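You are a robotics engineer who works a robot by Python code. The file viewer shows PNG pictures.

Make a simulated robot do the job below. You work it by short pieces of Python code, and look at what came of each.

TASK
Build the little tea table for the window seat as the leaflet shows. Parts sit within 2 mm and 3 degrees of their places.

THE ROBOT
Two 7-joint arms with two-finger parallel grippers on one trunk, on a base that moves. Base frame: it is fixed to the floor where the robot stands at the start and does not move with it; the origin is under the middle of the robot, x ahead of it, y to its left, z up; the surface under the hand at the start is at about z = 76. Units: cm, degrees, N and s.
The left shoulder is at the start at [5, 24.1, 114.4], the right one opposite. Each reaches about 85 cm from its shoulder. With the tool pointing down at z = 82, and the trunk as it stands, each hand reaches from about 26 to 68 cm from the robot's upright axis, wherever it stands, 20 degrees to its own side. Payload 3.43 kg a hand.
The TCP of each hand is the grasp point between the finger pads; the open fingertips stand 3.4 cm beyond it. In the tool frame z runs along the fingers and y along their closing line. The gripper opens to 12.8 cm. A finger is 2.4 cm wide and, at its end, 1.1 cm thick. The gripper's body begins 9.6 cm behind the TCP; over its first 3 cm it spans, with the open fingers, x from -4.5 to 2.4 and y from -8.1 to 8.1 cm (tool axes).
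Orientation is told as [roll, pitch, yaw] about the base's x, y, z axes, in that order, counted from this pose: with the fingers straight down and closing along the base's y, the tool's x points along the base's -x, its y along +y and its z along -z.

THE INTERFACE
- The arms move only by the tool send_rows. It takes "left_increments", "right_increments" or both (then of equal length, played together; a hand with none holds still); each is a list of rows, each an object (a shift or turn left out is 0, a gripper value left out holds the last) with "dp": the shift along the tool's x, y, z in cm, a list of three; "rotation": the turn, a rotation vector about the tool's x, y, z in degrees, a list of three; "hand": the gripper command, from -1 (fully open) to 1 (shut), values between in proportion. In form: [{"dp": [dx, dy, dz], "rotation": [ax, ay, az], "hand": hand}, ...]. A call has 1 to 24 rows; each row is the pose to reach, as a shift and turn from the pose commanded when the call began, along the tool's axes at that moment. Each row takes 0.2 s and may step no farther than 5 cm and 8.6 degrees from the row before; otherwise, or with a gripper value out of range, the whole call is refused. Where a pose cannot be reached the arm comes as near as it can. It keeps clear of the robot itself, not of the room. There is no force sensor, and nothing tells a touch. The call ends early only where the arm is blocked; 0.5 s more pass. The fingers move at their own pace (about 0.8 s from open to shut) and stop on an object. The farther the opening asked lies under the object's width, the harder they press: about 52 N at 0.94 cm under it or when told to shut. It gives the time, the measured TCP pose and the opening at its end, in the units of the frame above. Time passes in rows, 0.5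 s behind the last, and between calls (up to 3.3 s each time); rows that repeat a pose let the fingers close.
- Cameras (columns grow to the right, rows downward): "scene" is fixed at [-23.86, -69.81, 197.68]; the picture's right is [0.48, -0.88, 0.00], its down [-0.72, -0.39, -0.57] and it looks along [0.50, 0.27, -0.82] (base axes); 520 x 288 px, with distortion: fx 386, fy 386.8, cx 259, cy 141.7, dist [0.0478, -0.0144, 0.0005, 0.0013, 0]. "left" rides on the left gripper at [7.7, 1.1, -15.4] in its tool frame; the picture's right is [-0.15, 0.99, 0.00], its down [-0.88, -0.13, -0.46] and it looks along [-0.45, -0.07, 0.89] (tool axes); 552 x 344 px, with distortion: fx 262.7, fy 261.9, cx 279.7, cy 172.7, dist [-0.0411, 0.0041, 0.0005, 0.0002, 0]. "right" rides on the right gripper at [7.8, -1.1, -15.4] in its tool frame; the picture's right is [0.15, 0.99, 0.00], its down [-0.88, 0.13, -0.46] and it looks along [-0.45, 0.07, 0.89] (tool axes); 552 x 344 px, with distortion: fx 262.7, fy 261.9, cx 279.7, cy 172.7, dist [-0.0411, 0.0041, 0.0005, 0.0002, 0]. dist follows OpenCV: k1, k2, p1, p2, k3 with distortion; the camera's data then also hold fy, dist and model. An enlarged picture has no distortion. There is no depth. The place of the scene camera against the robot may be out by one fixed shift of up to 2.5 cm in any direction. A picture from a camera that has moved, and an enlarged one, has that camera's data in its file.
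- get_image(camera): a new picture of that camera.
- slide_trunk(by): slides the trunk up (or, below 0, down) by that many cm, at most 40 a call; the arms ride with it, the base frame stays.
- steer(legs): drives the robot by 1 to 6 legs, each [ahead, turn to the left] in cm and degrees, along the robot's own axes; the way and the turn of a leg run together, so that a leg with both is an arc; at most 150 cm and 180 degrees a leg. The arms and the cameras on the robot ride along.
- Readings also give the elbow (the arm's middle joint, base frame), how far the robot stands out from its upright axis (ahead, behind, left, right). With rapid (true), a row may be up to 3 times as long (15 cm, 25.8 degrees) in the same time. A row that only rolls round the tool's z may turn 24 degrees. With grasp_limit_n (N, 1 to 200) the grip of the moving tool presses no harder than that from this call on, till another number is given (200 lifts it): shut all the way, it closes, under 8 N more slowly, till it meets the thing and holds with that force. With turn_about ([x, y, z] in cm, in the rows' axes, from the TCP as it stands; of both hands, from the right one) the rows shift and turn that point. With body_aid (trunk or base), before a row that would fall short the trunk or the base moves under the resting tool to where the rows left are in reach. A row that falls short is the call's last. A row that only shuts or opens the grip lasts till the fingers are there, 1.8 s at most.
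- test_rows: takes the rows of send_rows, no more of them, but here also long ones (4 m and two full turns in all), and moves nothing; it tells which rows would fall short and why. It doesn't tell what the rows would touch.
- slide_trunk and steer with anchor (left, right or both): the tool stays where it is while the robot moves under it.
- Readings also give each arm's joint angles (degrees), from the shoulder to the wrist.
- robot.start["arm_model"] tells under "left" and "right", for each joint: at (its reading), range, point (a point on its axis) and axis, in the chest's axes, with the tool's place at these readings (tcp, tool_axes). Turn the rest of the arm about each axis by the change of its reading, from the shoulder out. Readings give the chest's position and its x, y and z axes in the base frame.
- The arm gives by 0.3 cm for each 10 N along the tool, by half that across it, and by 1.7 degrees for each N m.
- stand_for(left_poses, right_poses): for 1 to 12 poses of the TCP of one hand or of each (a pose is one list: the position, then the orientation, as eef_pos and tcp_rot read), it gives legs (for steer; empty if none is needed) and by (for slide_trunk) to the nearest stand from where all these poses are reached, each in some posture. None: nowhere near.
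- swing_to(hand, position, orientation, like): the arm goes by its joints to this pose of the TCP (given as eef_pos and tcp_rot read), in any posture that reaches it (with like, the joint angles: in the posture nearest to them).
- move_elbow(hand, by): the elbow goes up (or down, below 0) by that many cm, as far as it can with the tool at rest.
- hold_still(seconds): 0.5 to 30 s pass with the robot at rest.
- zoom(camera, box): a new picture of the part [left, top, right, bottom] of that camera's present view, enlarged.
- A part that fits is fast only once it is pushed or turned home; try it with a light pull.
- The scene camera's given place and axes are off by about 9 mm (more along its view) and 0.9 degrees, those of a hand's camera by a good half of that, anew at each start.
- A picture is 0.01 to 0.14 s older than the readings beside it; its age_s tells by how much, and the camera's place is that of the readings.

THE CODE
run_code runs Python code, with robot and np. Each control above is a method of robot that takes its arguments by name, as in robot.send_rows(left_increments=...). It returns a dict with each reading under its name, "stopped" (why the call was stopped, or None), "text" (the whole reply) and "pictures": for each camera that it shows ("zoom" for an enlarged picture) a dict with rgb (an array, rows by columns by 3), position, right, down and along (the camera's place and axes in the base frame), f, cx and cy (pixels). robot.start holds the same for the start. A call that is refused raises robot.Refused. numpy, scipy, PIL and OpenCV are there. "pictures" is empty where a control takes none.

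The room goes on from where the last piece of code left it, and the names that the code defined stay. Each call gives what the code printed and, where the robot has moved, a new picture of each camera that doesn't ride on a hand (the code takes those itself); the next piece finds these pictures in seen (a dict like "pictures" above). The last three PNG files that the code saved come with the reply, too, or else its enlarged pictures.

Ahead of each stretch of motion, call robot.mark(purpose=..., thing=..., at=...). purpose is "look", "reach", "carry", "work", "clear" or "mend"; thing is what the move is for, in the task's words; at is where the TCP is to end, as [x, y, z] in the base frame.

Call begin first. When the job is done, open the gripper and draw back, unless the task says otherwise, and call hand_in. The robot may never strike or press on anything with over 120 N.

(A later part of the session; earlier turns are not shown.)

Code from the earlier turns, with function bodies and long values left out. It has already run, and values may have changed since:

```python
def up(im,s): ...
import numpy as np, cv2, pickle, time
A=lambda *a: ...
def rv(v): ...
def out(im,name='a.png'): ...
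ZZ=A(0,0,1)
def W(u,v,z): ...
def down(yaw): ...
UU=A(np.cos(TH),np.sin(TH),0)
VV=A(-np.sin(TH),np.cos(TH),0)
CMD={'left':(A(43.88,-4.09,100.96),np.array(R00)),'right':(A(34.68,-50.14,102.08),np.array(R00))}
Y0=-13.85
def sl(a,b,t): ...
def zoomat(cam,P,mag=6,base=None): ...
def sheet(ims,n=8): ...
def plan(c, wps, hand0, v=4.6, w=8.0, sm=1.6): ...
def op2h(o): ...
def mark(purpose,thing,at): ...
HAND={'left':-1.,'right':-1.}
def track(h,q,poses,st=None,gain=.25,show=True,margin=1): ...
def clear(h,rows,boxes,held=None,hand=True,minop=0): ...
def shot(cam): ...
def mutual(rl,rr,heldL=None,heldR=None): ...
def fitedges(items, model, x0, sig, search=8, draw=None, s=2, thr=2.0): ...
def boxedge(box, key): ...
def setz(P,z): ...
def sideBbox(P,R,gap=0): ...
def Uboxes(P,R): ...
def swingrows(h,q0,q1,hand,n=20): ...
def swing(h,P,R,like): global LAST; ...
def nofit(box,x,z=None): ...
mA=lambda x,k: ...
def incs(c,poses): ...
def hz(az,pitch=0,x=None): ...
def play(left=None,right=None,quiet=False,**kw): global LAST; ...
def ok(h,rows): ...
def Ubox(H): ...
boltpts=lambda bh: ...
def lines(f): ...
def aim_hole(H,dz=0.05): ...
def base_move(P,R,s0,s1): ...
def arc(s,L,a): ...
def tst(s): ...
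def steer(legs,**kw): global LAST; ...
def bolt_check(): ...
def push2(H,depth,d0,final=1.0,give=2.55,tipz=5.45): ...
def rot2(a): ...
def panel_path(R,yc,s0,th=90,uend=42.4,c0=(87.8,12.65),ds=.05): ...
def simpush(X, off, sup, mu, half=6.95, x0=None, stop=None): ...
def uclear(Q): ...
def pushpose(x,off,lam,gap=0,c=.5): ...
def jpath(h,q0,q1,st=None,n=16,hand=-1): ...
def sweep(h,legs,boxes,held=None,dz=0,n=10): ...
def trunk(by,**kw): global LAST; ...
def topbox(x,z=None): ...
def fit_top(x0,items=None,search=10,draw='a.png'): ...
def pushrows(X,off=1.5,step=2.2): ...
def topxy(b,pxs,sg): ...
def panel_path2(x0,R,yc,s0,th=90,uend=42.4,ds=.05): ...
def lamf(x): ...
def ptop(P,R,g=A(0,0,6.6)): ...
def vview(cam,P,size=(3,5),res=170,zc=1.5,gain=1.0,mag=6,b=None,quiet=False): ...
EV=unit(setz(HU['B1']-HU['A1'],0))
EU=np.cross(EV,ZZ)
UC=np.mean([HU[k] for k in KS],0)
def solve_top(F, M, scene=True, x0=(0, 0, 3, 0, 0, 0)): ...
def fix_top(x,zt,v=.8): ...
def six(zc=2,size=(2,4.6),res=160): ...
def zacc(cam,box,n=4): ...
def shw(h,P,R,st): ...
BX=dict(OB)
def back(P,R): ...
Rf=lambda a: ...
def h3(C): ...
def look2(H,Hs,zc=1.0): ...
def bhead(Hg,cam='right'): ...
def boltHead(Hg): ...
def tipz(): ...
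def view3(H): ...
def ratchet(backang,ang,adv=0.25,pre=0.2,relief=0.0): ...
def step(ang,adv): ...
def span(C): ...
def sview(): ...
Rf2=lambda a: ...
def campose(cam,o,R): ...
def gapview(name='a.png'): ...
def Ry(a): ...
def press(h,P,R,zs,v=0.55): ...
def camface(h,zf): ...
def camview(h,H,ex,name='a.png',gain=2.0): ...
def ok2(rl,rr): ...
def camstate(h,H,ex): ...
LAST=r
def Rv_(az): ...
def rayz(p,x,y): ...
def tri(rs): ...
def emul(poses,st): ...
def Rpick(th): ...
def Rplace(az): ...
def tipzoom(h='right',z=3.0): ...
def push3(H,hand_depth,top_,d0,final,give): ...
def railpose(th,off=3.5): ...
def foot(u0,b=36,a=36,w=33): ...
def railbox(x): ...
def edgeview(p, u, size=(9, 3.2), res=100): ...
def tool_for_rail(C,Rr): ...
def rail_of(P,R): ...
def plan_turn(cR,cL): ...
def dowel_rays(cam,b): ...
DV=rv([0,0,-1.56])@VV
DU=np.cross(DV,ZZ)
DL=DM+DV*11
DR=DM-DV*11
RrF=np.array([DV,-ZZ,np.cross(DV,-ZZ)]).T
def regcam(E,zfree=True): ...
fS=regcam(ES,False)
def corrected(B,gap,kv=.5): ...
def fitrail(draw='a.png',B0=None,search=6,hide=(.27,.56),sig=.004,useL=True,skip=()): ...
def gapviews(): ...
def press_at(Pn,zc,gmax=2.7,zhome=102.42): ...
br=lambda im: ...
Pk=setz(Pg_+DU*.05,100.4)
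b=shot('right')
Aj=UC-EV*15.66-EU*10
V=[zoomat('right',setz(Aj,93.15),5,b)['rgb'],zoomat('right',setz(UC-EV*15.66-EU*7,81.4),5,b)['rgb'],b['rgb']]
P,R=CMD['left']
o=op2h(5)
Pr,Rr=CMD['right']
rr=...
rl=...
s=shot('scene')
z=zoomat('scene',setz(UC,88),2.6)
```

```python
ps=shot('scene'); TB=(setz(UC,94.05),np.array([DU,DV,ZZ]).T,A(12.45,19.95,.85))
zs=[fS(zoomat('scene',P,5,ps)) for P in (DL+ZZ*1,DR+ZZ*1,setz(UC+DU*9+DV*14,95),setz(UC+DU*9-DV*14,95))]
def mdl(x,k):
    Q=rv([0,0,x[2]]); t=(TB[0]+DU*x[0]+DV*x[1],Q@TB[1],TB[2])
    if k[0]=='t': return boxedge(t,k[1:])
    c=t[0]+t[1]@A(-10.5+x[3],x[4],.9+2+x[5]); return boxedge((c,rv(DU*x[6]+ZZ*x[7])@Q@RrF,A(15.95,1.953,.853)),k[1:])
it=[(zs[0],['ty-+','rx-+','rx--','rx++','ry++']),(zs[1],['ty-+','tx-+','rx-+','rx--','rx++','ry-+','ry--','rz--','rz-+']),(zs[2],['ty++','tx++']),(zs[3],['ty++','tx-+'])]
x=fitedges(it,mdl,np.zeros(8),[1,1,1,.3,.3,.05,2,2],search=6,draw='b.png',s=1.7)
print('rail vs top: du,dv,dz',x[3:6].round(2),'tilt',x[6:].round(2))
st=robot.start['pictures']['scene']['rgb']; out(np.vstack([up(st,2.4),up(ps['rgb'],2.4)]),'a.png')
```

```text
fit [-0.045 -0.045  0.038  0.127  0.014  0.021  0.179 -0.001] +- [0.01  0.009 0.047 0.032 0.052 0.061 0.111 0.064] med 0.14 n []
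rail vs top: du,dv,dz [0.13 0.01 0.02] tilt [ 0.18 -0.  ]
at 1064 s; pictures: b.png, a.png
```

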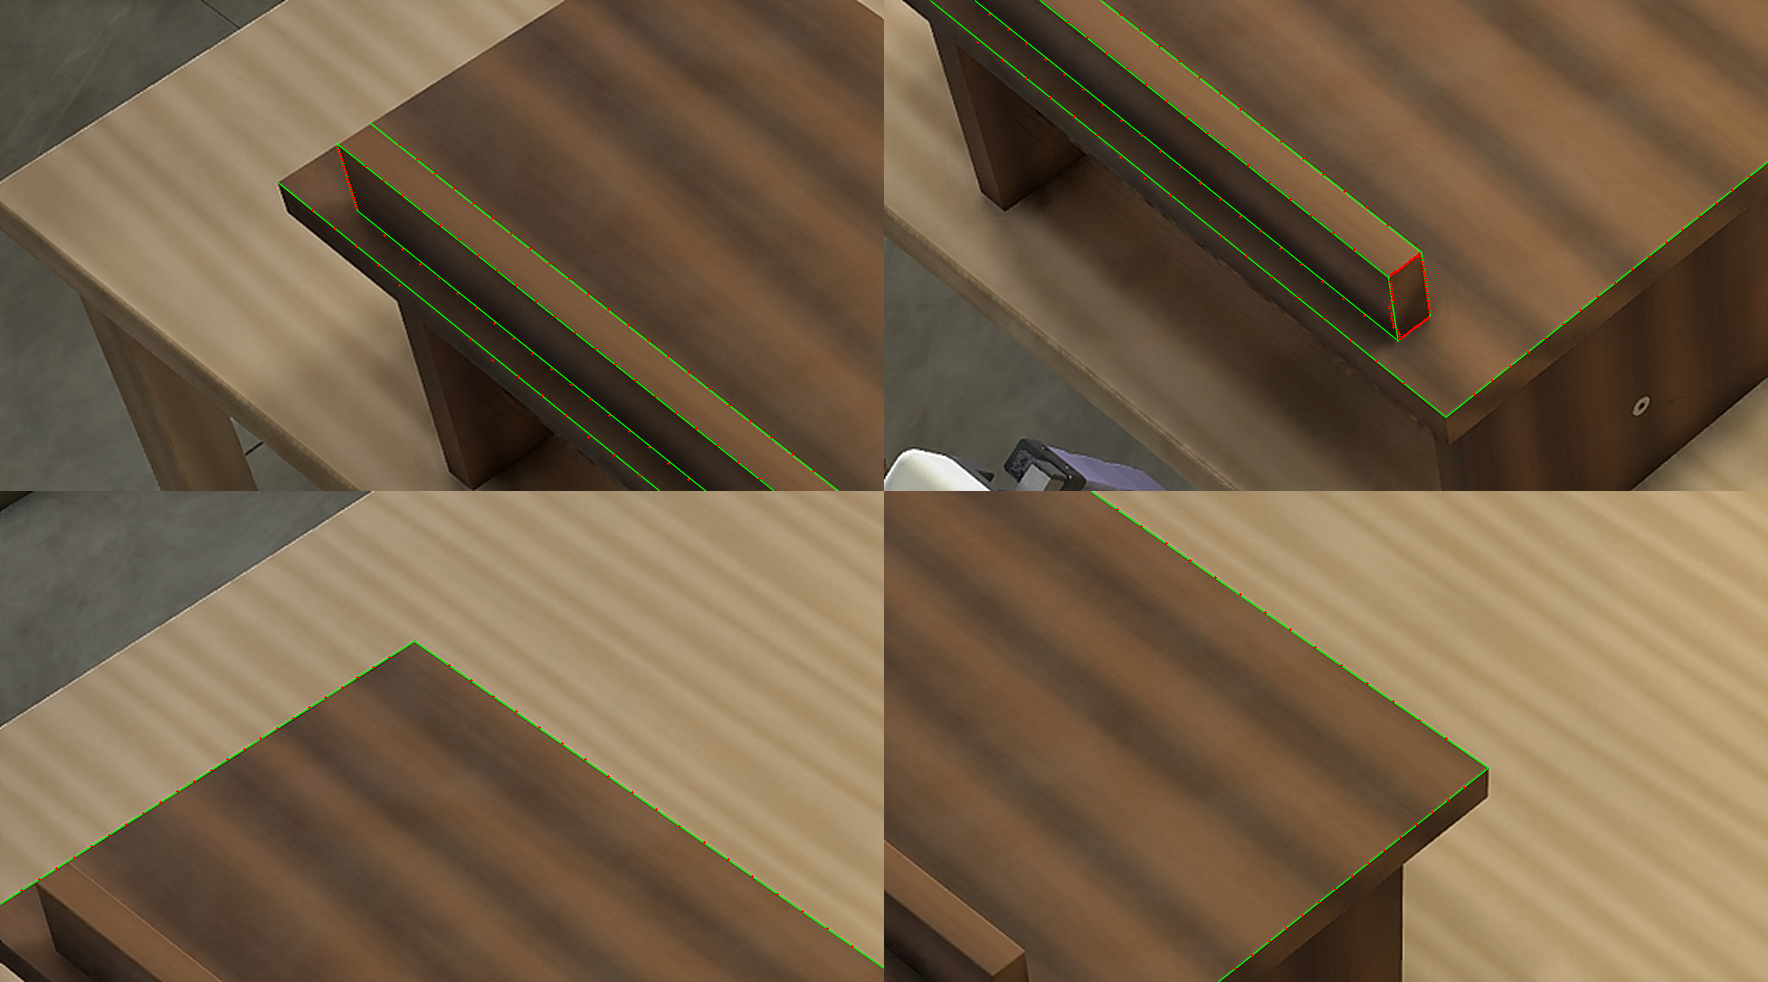

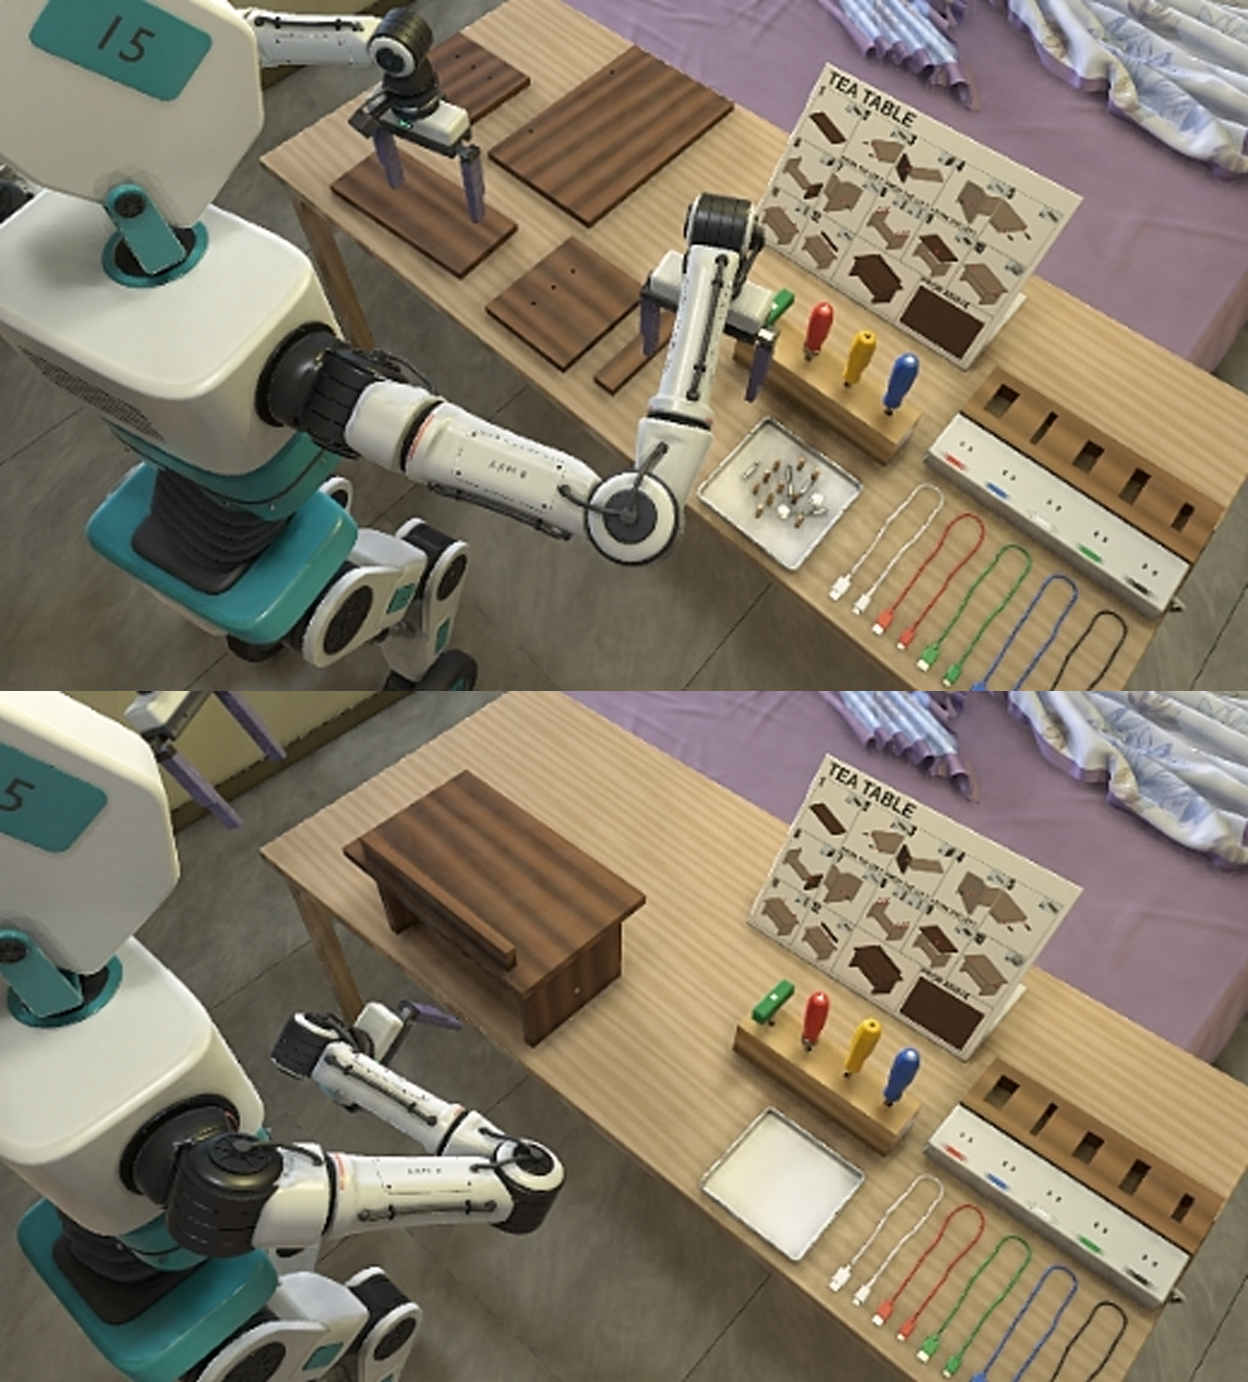

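Request:
hand_in()

```text
Handed in.
```

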